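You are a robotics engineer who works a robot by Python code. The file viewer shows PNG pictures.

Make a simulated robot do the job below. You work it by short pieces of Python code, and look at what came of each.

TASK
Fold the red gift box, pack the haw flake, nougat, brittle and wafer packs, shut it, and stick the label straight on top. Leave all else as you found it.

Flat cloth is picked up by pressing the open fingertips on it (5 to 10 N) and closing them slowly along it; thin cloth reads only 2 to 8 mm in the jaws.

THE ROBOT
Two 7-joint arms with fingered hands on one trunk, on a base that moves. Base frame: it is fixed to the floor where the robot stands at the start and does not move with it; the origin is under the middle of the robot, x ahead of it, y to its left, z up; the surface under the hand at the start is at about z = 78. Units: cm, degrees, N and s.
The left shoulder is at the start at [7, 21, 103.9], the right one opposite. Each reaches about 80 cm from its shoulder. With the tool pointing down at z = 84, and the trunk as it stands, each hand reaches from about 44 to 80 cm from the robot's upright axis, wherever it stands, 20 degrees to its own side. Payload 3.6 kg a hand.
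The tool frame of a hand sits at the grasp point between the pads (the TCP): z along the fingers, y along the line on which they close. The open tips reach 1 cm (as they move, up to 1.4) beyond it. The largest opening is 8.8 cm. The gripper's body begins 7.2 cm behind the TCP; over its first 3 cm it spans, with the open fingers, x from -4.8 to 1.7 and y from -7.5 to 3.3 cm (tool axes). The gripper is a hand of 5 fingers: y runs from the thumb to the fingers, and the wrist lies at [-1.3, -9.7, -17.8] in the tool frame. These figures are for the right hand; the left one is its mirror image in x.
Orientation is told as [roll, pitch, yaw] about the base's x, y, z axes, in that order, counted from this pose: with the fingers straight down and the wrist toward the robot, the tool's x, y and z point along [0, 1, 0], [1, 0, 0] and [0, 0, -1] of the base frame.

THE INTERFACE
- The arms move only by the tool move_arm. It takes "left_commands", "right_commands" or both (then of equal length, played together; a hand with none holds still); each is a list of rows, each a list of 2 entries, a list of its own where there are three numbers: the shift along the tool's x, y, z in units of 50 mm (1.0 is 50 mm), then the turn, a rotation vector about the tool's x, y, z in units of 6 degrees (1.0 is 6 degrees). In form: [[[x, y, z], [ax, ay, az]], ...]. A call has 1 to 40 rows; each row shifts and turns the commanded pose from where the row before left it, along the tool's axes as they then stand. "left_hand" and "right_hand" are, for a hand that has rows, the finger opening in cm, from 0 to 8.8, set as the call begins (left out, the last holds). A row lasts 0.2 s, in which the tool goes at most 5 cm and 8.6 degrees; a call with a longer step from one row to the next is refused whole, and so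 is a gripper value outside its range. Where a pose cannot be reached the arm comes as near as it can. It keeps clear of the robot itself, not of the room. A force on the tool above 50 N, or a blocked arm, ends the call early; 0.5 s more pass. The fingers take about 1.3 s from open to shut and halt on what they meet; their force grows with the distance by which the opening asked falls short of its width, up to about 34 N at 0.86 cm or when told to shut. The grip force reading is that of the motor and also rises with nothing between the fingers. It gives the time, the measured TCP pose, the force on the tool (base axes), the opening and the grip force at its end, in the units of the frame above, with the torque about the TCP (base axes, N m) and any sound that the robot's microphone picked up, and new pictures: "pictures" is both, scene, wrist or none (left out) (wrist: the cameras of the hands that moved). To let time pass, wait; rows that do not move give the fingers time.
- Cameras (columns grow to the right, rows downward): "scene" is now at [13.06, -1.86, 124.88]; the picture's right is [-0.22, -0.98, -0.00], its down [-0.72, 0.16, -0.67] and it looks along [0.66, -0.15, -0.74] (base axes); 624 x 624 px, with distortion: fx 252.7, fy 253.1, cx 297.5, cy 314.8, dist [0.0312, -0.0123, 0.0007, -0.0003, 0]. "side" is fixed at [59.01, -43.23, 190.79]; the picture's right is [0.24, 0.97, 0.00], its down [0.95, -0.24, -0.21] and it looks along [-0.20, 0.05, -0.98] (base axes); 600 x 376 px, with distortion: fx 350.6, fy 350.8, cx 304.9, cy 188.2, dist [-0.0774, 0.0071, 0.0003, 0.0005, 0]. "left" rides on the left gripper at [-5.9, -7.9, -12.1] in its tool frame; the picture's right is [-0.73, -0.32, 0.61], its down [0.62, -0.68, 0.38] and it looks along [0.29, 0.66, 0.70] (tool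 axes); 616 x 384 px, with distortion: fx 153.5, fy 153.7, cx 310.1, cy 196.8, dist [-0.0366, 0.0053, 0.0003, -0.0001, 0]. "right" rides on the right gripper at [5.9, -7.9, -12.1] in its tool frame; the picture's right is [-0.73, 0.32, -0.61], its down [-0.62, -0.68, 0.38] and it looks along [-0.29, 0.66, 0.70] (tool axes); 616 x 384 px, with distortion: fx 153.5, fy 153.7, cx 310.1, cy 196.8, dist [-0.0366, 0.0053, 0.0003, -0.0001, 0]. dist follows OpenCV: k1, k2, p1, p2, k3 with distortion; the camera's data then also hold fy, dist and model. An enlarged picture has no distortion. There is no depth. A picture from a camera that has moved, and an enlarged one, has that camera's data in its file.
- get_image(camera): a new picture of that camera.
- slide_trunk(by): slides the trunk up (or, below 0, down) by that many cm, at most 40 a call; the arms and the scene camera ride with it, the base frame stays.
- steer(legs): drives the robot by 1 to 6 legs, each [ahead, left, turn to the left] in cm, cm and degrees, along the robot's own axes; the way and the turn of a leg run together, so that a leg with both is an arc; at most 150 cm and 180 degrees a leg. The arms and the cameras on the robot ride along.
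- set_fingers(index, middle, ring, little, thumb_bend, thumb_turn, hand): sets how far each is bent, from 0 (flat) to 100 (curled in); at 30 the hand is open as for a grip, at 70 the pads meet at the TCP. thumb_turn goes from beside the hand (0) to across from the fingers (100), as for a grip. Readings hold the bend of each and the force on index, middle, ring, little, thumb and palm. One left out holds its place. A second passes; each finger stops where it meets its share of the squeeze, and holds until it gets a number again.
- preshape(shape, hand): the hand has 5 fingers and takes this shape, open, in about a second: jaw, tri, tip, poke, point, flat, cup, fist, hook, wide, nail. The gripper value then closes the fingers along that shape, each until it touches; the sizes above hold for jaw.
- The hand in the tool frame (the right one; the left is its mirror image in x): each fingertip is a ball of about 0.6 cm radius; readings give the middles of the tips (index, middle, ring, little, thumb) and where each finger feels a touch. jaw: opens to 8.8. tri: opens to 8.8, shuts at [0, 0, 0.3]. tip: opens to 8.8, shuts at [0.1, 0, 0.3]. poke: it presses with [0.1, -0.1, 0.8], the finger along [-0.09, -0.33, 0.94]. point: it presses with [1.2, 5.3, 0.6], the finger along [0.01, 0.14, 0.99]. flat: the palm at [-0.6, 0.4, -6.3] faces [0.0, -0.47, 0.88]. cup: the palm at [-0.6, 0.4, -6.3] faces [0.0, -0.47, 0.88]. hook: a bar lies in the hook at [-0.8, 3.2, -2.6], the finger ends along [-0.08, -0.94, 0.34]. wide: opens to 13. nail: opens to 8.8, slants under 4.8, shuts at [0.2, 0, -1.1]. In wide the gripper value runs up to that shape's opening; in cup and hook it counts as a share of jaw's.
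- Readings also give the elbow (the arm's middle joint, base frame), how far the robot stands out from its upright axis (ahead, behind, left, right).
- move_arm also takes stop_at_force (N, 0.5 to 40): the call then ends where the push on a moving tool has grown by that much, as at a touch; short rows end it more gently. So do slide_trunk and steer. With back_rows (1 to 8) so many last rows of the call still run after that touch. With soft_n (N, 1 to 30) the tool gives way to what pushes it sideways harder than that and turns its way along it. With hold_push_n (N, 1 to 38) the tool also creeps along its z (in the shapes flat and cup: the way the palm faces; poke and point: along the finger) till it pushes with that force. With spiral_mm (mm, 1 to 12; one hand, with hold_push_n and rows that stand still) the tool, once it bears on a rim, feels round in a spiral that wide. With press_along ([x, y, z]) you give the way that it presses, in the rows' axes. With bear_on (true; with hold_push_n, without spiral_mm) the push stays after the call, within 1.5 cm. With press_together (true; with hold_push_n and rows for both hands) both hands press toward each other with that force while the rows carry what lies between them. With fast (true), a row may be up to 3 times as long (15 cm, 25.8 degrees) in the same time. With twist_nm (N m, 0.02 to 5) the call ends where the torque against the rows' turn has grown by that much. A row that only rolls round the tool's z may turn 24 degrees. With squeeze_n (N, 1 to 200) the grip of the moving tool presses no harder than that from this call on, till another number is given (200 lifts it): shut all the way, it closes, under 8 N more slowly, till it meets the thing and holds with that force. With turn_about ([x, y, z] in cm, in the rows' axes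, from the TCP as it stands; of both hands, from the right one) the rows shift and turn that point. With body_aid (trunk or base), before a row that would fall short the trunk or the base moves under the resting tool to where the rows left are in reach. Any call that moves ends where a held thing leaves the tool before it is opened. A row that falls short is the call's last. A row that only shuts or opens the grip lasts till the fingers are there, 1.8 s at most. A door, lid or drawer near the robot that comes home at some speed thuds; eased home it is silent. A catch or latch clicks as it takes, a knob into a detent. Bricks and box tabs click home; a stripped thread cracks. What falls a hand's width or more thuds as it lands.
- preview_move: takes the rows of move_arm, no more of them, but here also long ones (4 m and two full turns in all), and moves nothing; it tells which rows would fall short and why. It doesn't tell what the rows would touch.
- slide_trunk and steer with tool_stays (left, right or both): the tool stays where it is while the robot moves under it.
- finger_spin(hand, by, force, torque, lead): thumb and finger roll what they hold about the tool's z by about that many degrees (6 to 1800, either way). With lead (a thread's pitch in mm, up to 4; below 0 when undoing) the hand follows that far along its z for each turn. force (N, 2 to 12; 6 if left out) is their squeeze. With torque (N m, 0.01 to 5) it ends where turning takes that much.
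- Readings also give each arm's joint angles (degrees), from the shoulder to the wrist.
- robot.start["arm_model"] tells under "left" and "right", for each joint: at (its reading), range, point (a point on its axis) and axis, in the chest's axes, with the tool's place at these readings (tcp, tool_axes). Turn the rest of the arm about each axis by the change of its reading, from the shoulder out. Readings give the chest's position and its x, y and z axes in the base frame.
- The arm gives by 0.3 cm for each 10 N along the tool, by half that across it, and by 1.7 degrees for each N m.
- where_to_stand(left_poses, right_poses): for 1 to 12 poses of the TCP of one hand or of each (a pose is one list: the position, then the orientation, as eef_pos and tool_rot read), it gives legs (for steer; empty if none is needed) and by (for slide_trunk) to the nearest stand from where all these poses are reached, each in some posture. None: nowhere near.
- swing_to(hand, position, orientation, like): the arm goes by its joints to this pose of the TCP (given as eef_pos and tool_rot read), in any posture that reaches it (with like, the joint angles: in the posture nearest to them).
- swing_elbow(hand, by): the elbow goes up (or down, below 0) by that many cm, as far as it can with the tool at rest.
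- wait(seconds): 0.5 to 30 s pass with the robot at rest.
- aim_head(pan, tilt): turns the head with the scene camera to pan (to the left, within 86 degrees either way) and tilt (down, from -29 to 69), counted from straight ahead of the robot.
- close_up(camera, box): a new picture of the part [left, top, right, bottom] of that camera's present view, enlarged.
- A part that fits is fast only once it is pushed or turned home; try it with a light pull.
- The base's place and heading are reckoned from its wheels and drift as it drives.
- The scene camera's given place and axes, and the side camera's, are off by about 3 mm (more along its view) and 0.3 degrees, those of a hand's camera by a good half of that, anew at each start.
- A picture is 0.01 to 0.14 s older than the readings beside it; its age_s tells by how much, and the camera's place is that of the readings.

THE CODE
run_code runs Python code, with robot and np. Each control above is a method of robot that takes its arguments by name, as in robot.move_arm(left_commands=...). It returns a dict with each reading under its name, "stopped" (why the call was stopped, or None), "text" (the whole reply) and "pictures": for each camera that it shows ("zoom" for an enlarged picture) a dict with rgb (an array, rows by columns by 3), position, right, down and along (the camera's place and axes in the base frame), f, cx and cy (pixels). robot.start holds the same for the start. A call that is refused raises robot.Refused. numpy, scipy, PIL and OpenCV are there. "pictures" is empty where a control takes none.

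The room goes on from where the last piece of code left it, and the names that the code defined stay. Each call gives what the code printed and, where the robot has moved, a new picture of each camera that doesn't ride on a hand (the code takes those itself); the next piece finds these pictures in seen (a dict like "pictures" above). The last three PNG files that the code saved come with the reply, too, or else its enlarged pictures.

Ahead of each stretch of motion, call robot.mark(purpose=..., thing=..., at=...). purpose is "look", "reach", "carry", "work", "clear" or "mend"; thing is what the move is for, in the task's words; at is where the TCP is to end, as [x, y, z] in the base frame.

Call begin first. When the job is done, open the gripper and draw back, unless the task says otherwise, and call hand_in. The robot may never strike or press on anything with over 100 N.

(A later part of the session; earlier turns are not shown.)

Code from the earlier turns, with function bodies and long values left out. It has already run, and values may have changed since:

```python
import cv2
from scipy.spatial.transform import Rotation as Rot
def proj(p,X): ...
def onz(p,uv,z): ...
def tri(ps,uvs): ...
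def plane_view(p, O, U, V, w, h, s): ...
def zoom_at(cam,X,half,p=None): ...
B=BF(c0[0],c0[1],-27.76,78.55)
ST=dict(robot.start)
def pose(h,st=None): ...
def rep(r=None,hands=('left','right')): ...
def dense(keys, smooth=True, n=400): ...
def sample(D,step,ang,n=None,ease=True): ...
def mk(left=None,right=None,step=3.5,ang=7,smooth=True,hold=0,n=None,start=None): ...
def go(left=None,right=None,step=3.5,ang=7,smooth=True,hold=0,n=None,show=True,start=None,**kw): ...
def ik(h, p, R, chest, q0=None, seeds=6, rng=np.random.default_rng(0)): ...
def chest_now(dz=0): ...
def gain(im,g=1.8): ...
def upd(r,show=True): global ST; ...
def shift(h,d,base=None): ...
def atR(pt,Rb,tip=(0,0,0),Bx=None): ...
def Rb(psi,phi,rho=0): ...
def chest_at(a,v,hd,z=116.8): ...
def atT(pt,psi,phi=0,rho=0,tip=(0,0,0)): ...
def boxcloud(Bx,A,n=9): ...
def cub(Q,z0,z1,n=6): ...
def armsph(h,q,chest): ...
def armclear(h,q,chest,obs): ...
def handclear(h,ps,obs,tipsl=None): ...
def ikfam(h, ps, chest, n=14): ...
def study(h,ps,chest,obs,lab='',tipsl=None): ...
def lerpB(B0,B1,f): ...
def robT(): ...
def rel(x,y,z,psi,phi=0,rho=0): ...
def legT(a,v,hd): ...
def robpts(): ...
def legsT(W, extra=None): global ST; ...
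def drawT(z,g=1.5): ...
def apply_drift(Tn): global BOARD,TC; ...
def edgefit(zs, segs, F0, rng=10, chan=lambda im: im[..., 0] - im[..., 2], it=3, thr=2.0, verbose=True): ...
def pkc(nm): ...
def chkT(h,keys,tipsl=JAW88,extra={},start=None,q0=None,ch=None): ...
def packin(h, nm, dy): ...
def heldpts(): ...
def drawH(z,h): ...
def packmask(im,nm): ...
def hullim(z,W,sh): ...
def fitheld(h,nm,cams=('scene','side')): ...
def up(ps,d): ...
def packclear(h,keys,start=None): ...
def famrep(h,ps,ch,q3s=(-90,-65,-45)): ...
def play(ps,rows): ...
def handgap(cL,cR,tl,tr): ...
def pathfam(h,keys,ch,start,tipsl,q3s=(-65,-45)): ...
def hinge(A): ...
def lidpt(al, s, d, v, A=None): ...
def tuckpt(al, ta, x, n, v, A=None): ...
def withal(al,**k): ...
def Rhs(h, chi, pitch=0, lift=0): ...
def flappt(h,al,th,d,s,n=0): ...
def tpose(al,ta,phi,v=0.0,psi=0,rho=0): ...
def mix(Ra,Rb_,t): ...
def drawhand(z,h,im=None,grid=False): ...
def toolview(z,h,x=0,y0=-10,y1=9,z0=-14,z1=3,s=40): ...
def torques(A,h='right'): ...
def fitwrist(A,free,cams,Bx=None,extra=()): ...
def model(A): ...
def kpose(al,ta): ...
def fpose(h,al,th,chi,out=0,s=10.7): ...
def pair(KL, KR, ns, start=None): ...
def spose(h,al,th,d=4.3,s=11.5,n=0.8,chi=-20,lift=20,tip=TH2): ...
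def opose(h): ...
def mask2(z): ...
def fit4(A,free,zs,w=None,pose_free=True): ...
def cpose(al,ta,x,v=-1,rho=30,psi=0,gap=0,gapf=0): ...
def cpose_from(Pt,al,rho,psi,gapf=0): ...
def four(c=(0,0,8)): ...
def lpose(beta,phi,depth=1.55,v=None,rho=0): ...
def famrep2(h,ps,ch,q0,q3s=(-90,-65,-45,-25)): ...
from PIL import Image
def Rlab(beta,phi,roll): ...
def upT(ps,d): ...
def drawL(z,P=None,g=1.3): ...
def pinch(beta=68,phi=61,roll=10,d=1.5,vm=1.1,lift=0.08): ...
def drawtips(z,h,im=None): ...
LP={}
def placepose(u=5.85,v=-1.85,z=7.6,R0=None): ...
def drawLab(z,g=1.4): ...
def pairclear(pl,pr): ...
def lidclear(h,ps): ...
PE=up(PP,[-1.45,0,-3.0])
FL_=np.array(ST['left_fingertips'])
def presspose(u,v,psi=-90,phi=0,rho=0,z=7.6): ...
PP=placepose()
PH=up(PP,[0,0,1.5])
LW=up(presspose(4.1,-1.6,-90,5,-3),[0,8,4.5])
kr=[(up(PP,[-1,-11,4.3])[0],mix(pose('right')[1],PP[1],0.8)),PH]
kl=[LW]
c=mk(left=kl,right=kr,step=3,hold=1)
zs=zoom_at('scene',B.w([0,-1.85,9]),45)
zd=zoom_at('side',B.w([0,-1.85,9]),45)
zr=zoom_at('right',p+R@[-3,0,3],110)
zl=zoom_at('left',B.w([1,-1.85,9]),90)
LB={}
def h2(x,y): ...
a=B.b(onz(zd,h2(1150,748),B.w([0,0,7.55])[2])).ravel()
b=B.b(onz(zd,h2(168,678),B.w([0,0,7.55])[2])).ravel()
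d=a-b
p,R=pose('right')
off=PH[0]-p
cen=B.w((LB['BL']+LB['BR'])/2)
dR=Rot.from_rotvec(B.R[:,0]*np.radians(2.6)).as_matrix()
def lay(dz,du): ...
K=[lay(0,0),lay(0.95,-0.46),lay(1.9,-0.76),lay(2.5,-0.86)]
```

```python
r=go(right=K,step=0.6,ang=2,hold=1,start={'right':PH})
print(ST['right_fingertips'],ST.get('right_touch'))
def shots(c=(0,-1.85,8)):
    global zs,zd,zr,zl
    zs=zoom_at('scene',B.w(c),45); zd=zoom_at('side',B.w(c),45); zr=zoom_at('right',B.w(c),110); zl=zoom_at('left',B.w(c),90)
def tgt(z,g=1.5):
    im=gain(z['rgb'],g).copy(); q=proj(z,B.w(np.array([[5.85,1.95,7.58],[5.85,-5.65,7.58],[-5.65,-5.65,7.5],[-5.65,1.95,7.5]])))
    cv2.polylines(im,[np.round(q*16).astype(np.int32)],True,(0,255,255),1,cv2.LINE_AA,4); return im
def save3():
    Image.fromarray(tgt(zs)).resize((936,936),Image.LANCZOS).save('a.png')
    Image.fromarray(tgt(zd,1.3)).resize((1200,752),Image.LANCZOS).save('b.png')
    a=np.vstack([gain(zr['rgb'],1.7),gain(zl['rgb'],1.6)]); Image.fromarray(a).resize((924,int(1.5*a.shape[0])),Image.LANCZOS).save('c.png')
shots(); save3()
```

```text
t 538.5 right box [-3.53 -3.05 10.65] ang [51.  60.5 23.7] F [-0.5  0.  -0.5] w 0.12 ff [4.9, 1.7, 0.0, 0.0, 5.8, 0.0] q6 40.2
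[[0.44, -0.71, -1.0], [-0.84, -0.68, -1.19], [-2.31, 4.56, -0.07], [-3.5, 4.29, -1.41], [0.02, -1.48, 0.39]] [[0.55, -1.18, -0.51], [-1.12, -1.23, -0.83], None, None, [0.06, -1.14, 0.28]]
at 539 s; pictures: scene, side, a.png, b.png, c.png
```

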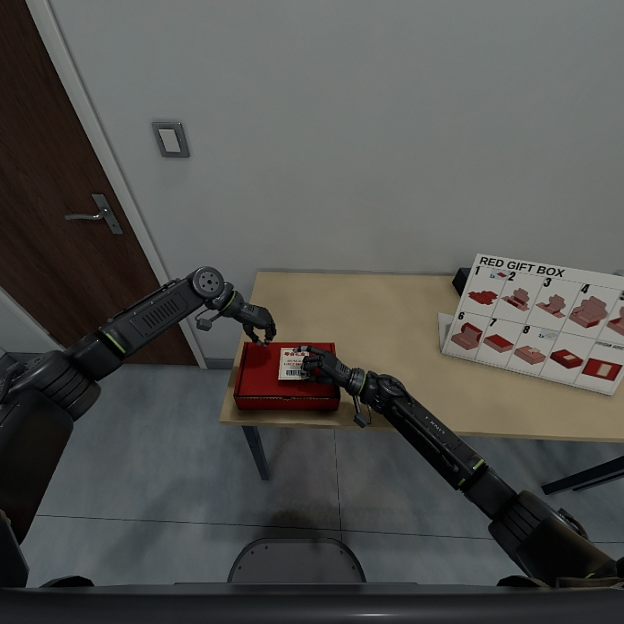

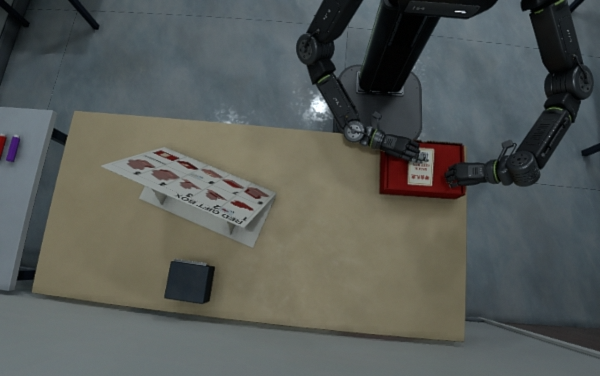

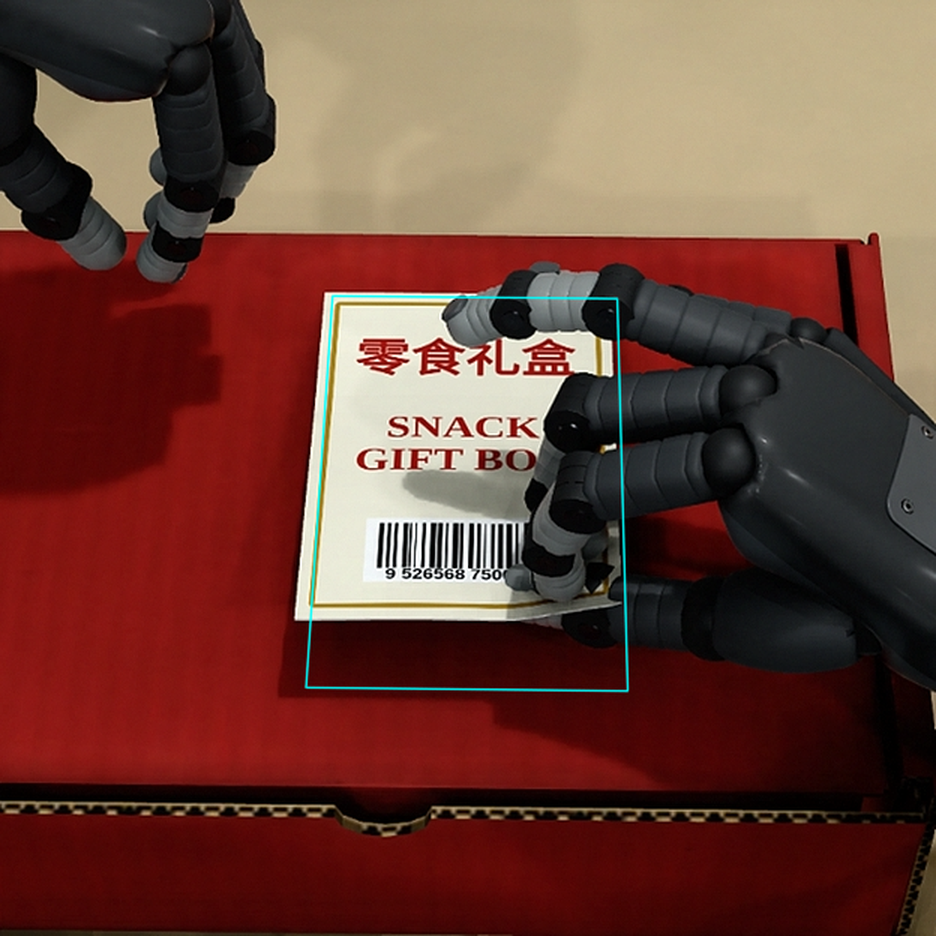

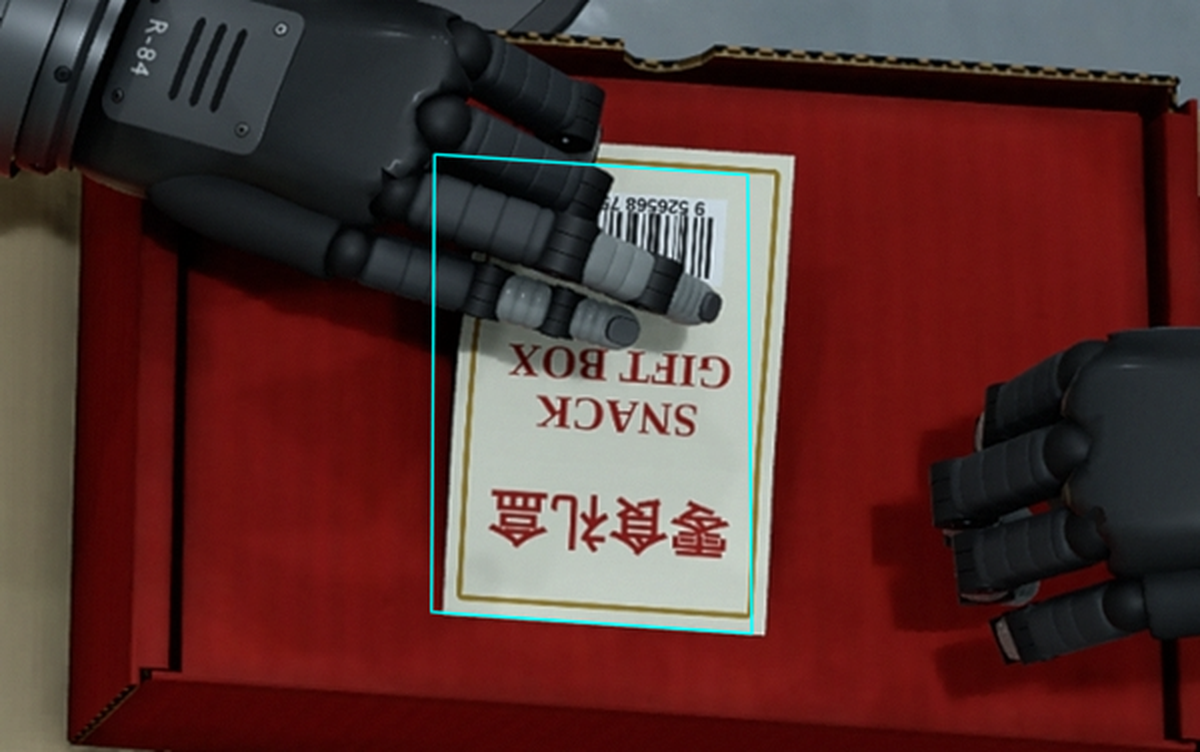

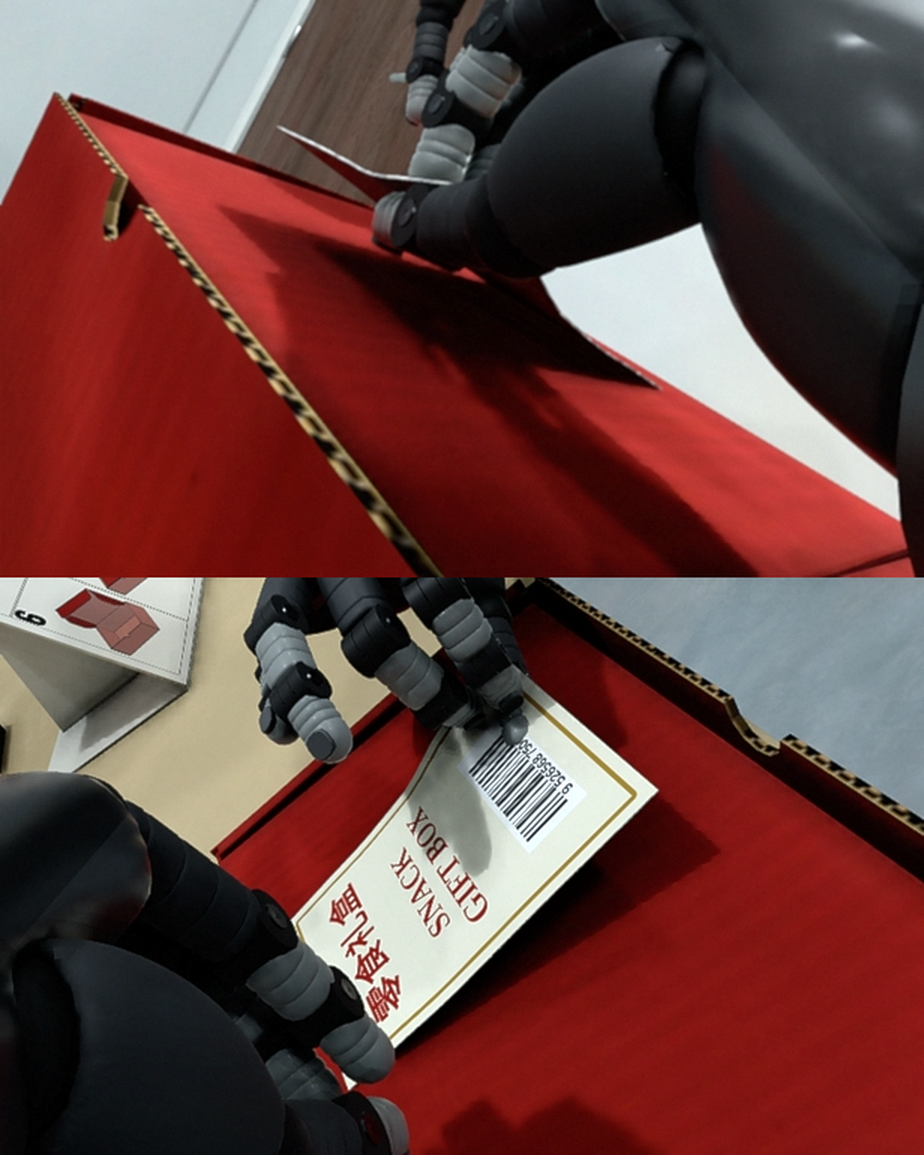

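```python
def lp(u,v,dz=0,psi=-90,phi=1,rho=-3):
    R=Rb(psi,phi,rho); W=FL_@R.T
    return atR(np.array([u-W[1,0],v-W[1,1],7.58+0.65+dz-W[:,2].min()]),R)
pr=pose('right')
A1=lp(4.35,-1.6,1.6); A0=lp(4.35,-1.6,-0.8)
keysL=[lp(4.35,1.5,3.0),A1]
print([pairclear(ps,pr) for ps in sample(dense([pose('left')]+keysL+[lp(4.35,-1.6,0)]),1.5,7)])
print([B.b(lp(4.35,-1.6)[0]+A1[1]@f).round(2) for f in FL_])
print(robot.preview_move(**mk(left=keysL+[A0],step=2))['text'][:100])
```

```text
[(5.1, 'index1', 'ring3'), (3.8, 'index1', 'ring3'), (2.7, 'index1', 'ring3'), (1.8, 'index1', 'ring3'), (1.3, 'index1', 'little3'), (0.6, 'index1', 'little3'), (0.5, 'index1', 'little3'), (0.5, 'index1', 'little3')]
[array([ 2.91, -1.57,  8.37]), array([ 4.35, -1.6 ,  8.28]), array([ 5.72, -1.66,  8.38]), array([ 7.1 , -1.84,  9.41]), array([ 3.48, -0.08,  8.23])]
every row is in reach
left fingertips at the last pose, as now bent (base frame): [[42.5, -4.2, 85.7
at 539 s; pictures: scene, side
```

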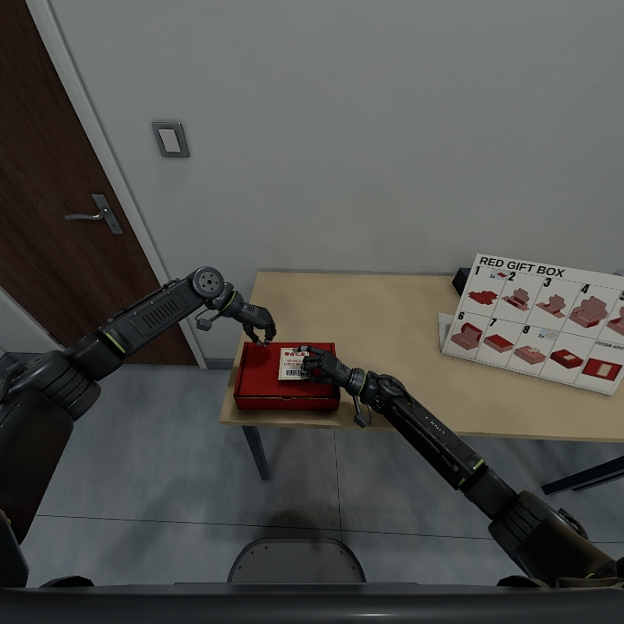

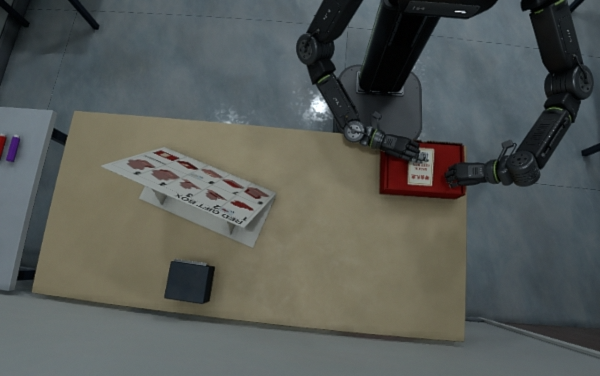

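```python
for psi in(-90,-80,-70):
  for u in(4.6,4.9):
    ps=lp(u,-1.5,0,psi,1,-3); q,e,m=ik('left',*ps,chest_now(),ST['left_joint angles'],seeds=1)
    print(psi,u,min(pairclear(lp(u,-1.5,d,psi,1,-3),pr) for d in(0,1.6)),'m%.0f'%m,[B.b(ps[0]+ps[1]@f).round(1).tolist() for f in FL_[[0,1,2,4]]])
```

```text
-90 4.6 (0.7, 'index1', 'little3') m25 [[3.2, -1.5, 8.4], [4.6, -1.5, 8.3], [6.0, -1.6, 8.4], [3.7, 0.0, 8.2]]
-90 4.9 (1.0, 'index1', 'little3') m25 [[3.5, -1.5, 8.4], [4.9, -1.5, 8.3], [6.3, -1.6, 8.4], [4.0, 0.0, 8.2]]
-80 4.6 (1.1, 'index1', 'little3') m30 [[3.2, -1.7, 8.4], [4.6, -1.5, 8.3], [6.0, -1.3, 8.4], [3.5, -0.2, 8.2]]
-80 4.9 (1.4, 'index1', 'little3') m30 [[3.5, -1.7, 8.4], [4.9, -1.5, 8.3], [6.3, -1.3, 8.4], [3.8, -0.2, 8.2]]
-70 4.6 (1.4, 'index1', 'little3') m34 [[3.2, -2.0, 8.4], [4.6, -1.5, 8.3], [5.9, -1.1, 8.4], [3.3, -0.4, 8.2]]
-70 4.9 (1.7, 'index1', 'little3') m34 [[3.5, -2.0, 8.4], [4.9, -1.5, 8.3], [6.2, -1.1, 8.4], [3.6, -0.4, 8.2]]
at 539 s; pictures: none, as the robot has not moved
```

```python
def lq(u,v,dz=0,psi=-80): return lp(u,v,dz,psi,1,-3)
robot.mark(purpose='work',thing='label',at=lq(4.7,-1.5)[0].round(1).tolist())
A1=lq(4.7,-1.5,1.4)
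r=go(left=[lq(4.6,1.8,3.0),A1],step=2,start={'left':LW},show=False)
r=go(left=[lq(4.7,-1.5,-1.0)],step=0.3,start={'left':A1},stop_at_force=4.5)
def tch(h):
    p,R=pose(h); t=ST.get(h+'_touch'); 
    return [None if x is None else B.b(p+R@np.array(x)).round(2).tolist() for x in t] if t else None
print(tch('left')); rep(r,['right'])
shots(); save3()
```

```text
STOPPED: stopped in row 8 (left hand): the force on the tool changed by as much as was asked; the commanded pose now lies on the row's line, as far along as the tool got
t 542.3 left box [ 3.66 -0.97  8.5 ] ang [-79.9   1.3  -2.9] F [-0.7  0.3  1.6] w 0.24 ff [0.0, 1.2, 0.0, 0.1, 0.0, 0.0] q6 -60.0
[None, [4.93, -1.37, 7.41], None, None, None]
STOPPED: stopped in row 8 (left hand): the force on the tool changed by as much as was asked; the commanded pose now lies on the row's line, as far along as the tool got
t 542.3 right box [-3.54 -3.05 10.64] ang [51.  60.5 23.7] F [-1.1 -0.1  0.9] w 0.11 ff [4.9, 1.8, 0.0, 0.0, 6.2, 0.1] q6 40.2
at 542 s; pictures: scene, side, a.png, b.png, c.png
```

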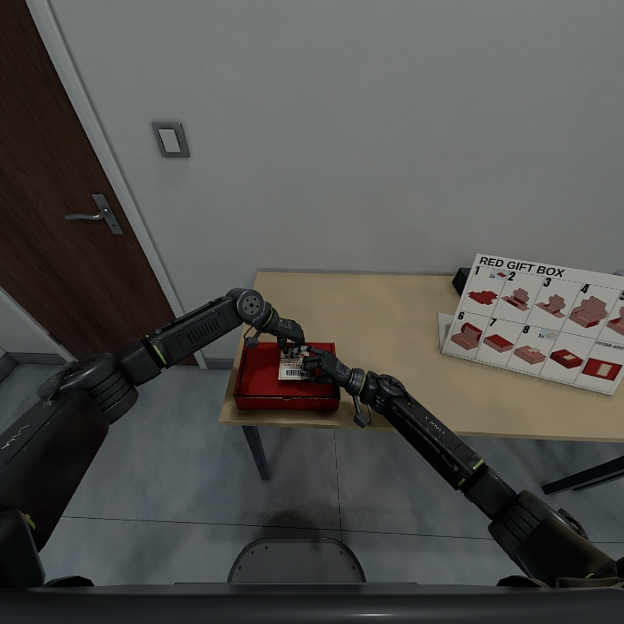

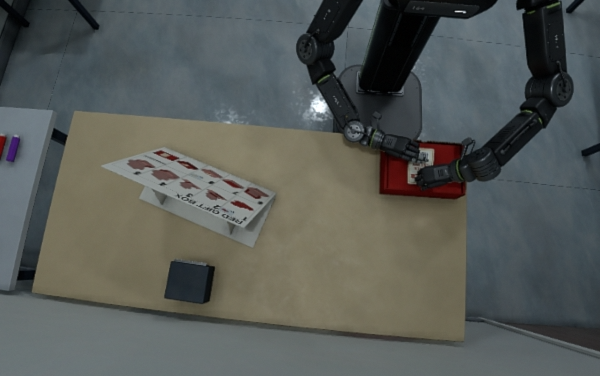

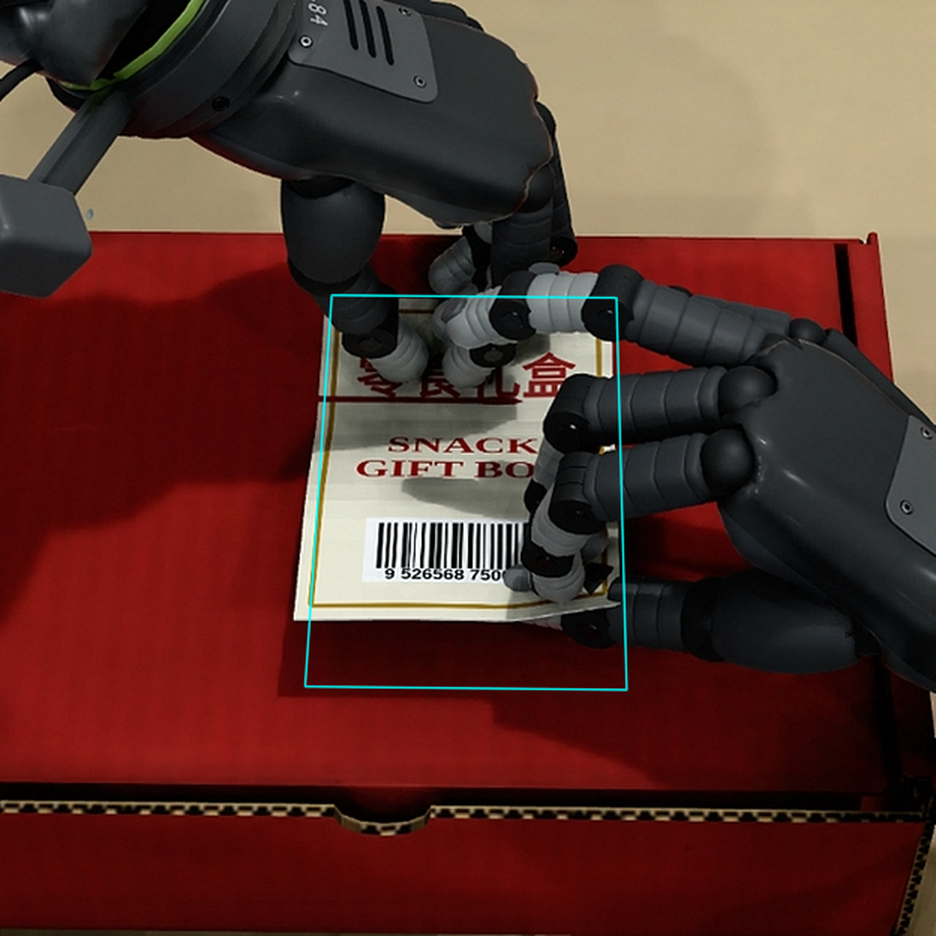

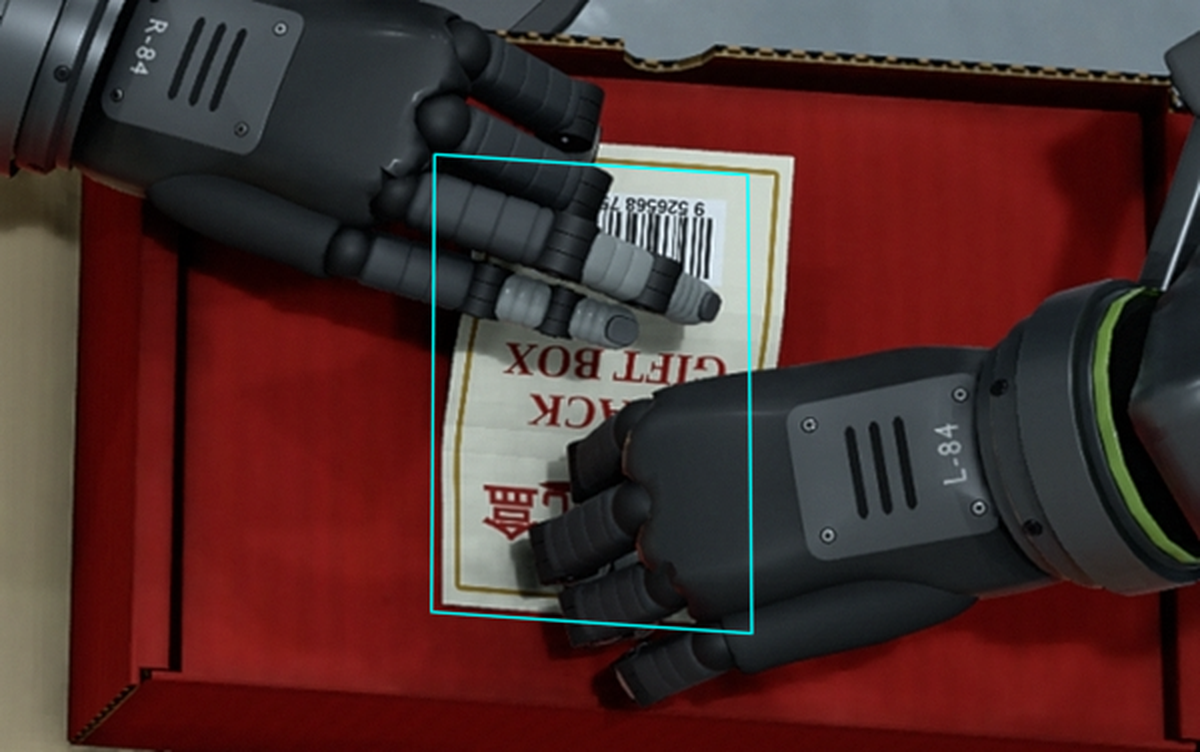

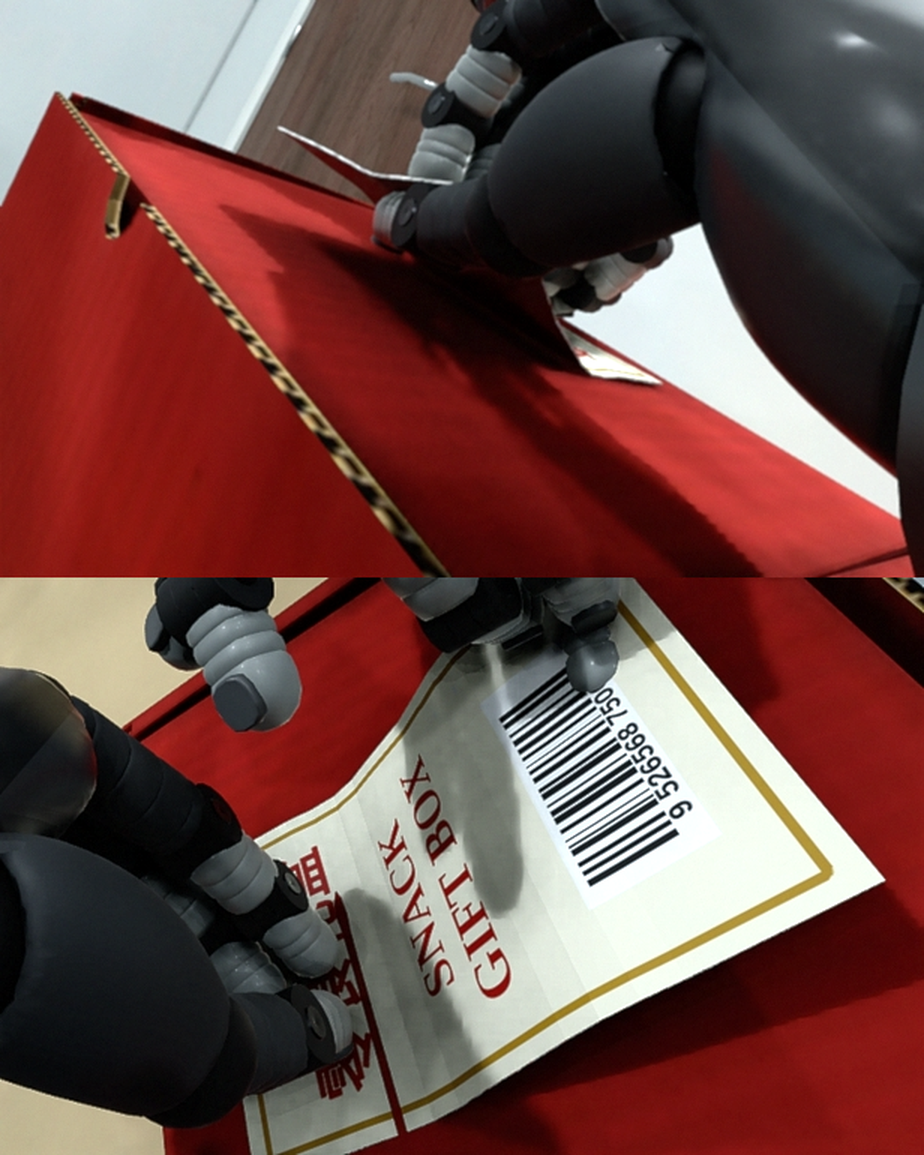

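```python
r=go(left=[shift('left',[0,0,-0.42])],step=0.2,hold=2); print(tch('left'),ST['left_mean force'])
LPIN=pose('left')
robot.mark(purpose='clear',thing='label',at=shift('right',[-2.8,-2,0.2])[0].round(1).tolist())
r=upd(robot.set_fingers(thumb_bend=60,hand='right'),False); rep(r); print(ST['right_bend'],ST['right_fingertips'],tch('right'))
shots(); save3()
```

```text
t 544.1 left box [ 3.7  -1.03  8.53] ang [-79.9   1.4  -2.7] F [-1.3  1.4  8.7] w 0.27 ff [0.0, 3.9, 0.1, 0.0, 4.9, 0.0] q6 -59.9
[None, [5.05, -1.35, 7.54], None, None, [3.23, -0.03, 7.5]] [-0.38, 1.27, 8.59]
t 546.2 left box [ 3.7  -1.08  8.54] ang [-79.9   1.5  -2.6] F [-0.9  0.3  9.1] w 0.34 ff [0.0, 7.2, 0.0, 0.0, 1.4, 0.0] q6 -59.8
t 546.2 right box [-3.33 -3.01 10.58] ang [51.  60.5 23.7] F [ 0.4  0.7 -0.2] w 0.11 ff [0.1, 0.0, 0.1, 0.1, 0.1, 0.0] q6 40.3
[79.0, 79.0, 34.0, 37.0, 58.0, 100.0] [[0.43, -0.81, -0.99], [-0.84, -0.68, -1.19], [-2.31, 4.56, -0.07], [-3.51, 4.27, -1.34], [0.03, -1.83, 0.29]] None
at 546 s; pictures: scene, side, a.png, b.png, c.png
```

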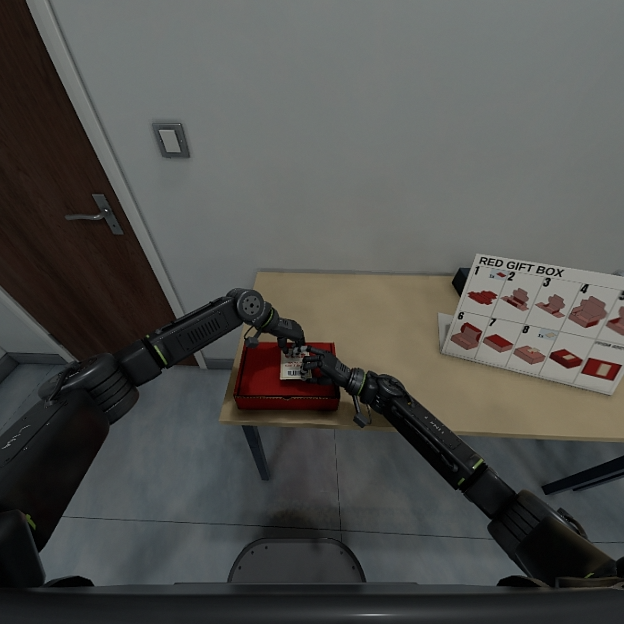

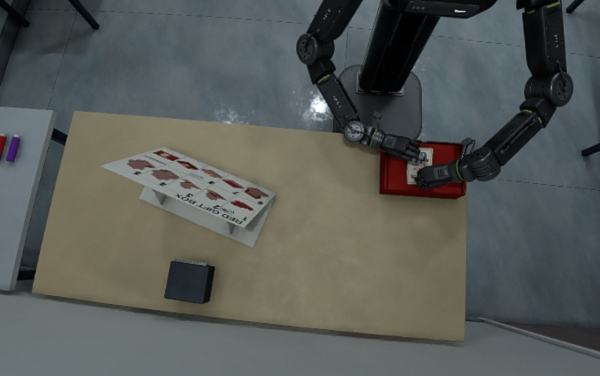

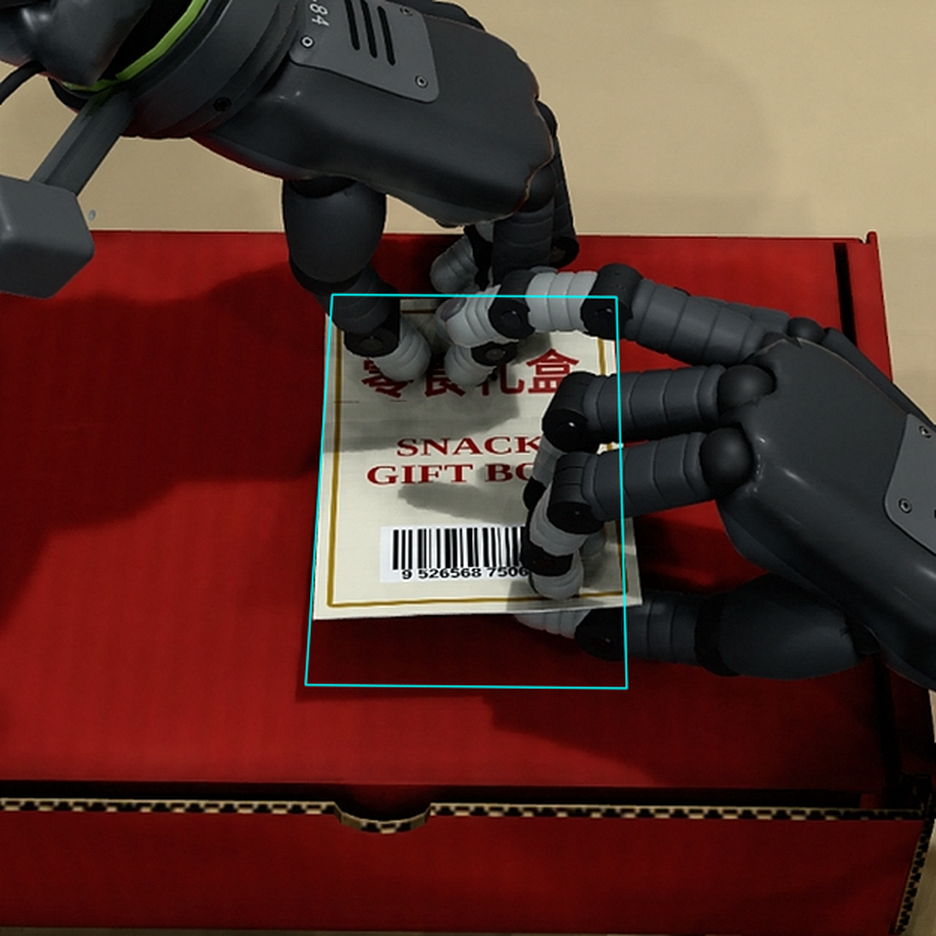

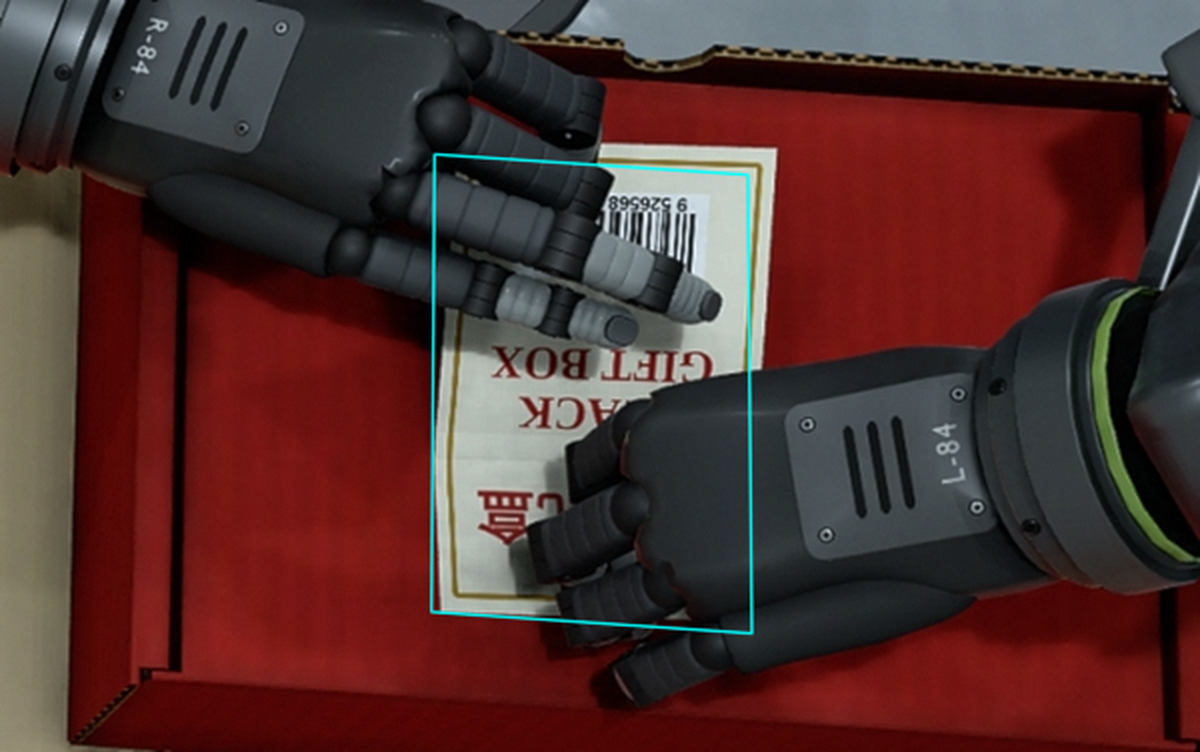

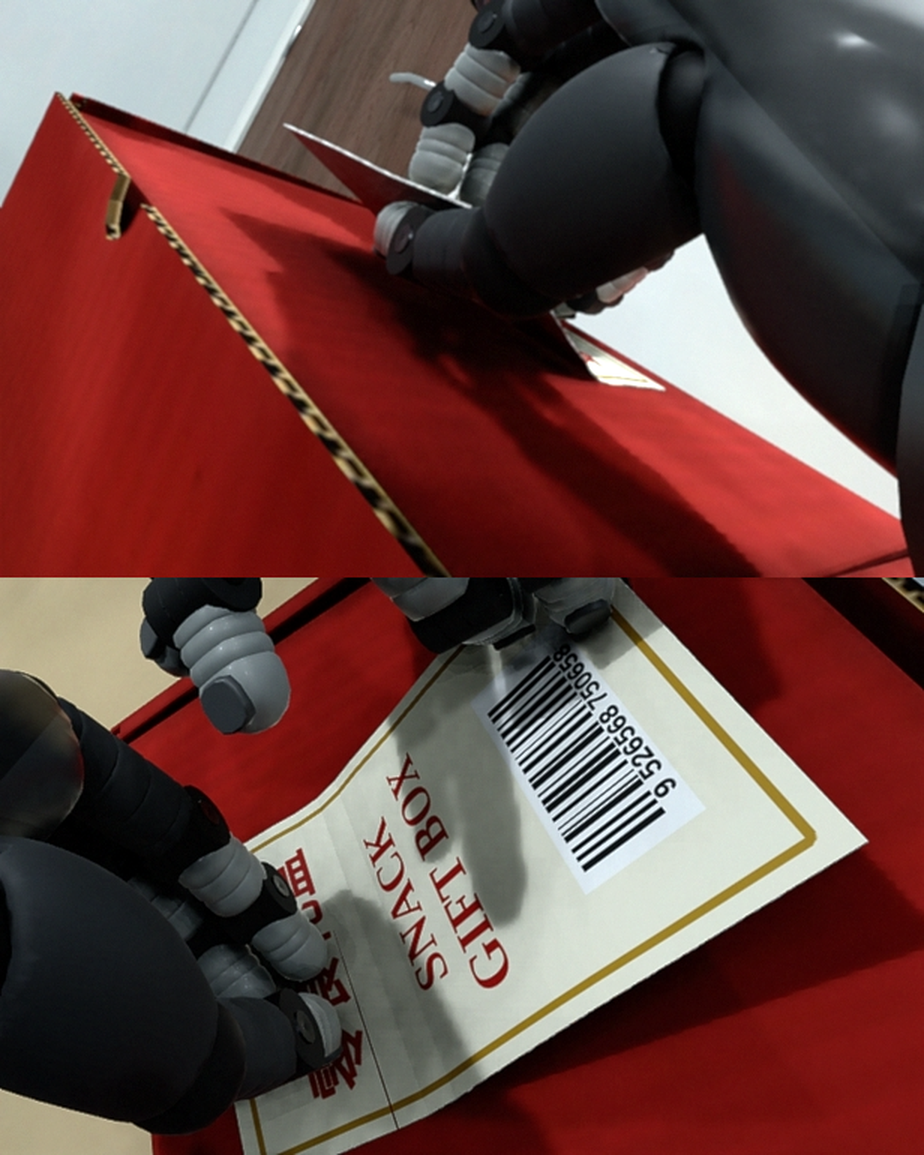

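```python
def lidview(z,zz=7.55,s=60,g=1.5):
    im=gain(plane_view(z,B.w([9,4,zz]),-B.R[:,1],-B.R[:,0],12,18,s),g).copy()
    for v in(1.95,-5.65): cv2.line(im,(int((4-v)*s),0),(int((4-v)*s),18*s),(0,255,255),1)
    for u in(5.85,-5.65): cv2.line(im,(0,int((9-u)*s)),(12*s,int((9-u)*s)),(0,255,255),1)
    return im
zs=zoom_at('scene',B.w([1,-1.85,7.5]),38); zd=zoom_at('side',B.w([1,-1.85,7.5]),50); zl=zoom_at('left',B.w([2,-1.85,7.5]),100)
Image.fromarray(np.hstack([lidview(zs),lidview(zd),lidview(zl)])).save('a.png')
```

```text
at 546 s; pictures: none, as the robot has not moved
```

View a.png

```text
The path a.png is not an absolute path, it should start with `/`. Maybe you meant /a.png?
```

```python
im=np.hstack([lidview(zs,s=45),lidview(zd,s=45),lidview(zl,s=45)]); print(im.shape,im.dtype); Image.fromarray(im).save('lv.png')
```

```text
(810, 1620, 3) uint8
at 546 s; pictures: lv.png
```

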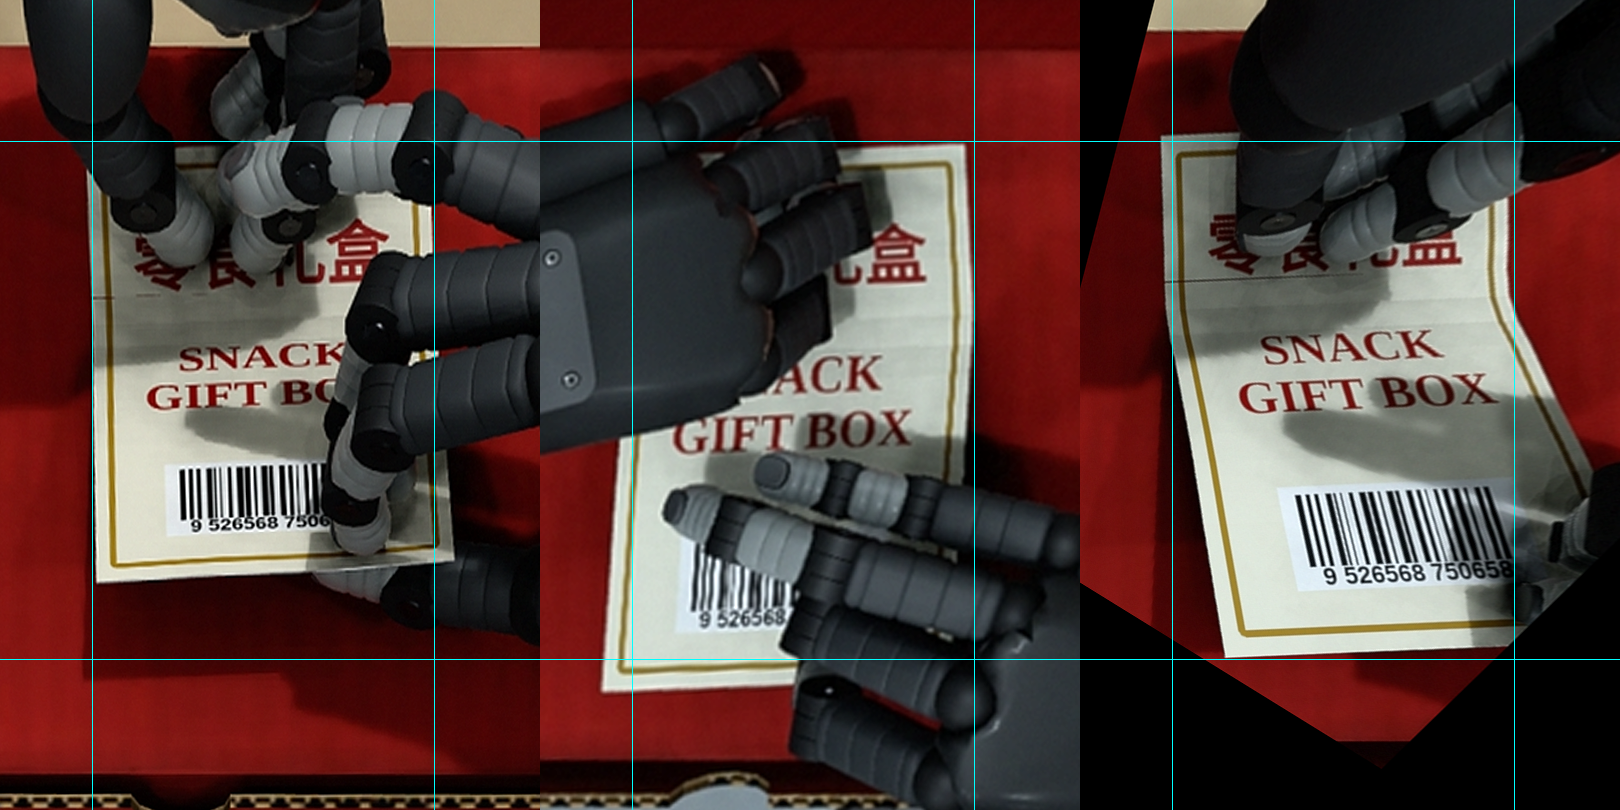

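```python
robot.mark(purpose='work',thing='label',at=lq(4.7,0.9,1.0)[0].round(1).tolist())
r=go(left=[lq(4.7,-1.5,0.5),lq(4.7,-1.3,1.3)],step=0.8,hold=1,start={'left':lq(4.7,-1.5,-0.3)})
cnt=[0]
def rect(s=45):
    global zs,zd,zl
    zs=zoom_at('scene',B.w([1,-1.85,7.5]),38); zd=zoom_at('side',B.w([1,-1.85,7.5]),50); zl=zoom_at('left',B.w([2,-1.85,7.5]),100)
    cnt[0]+=1; Image.fromarray(np.hstack([lidview(zs,s=s),lidview(zd,s=s),lidview(zl,s=s)])).save('lv%d.png'%cnt[0])
rect(); zr=zoom_at('right',B.w([1,-3,8]),80); Image.fromarray(gain(zr['rgb'],1.8)).resize((1232,768),Image.LANCZOS).save('c.png')
```

```text
t 547.5 left box [ 3.63 -0.85  9.77] ang [-79.9   1.3  -3. ] F [0.2 0.5 0. ] w 0.34 ff [0.0, 0.0, 0.0, 0.1, 0.1, 0.0] q6 -61.1
at 548 s; pictures: scene, side, lv1.png, c.png
```

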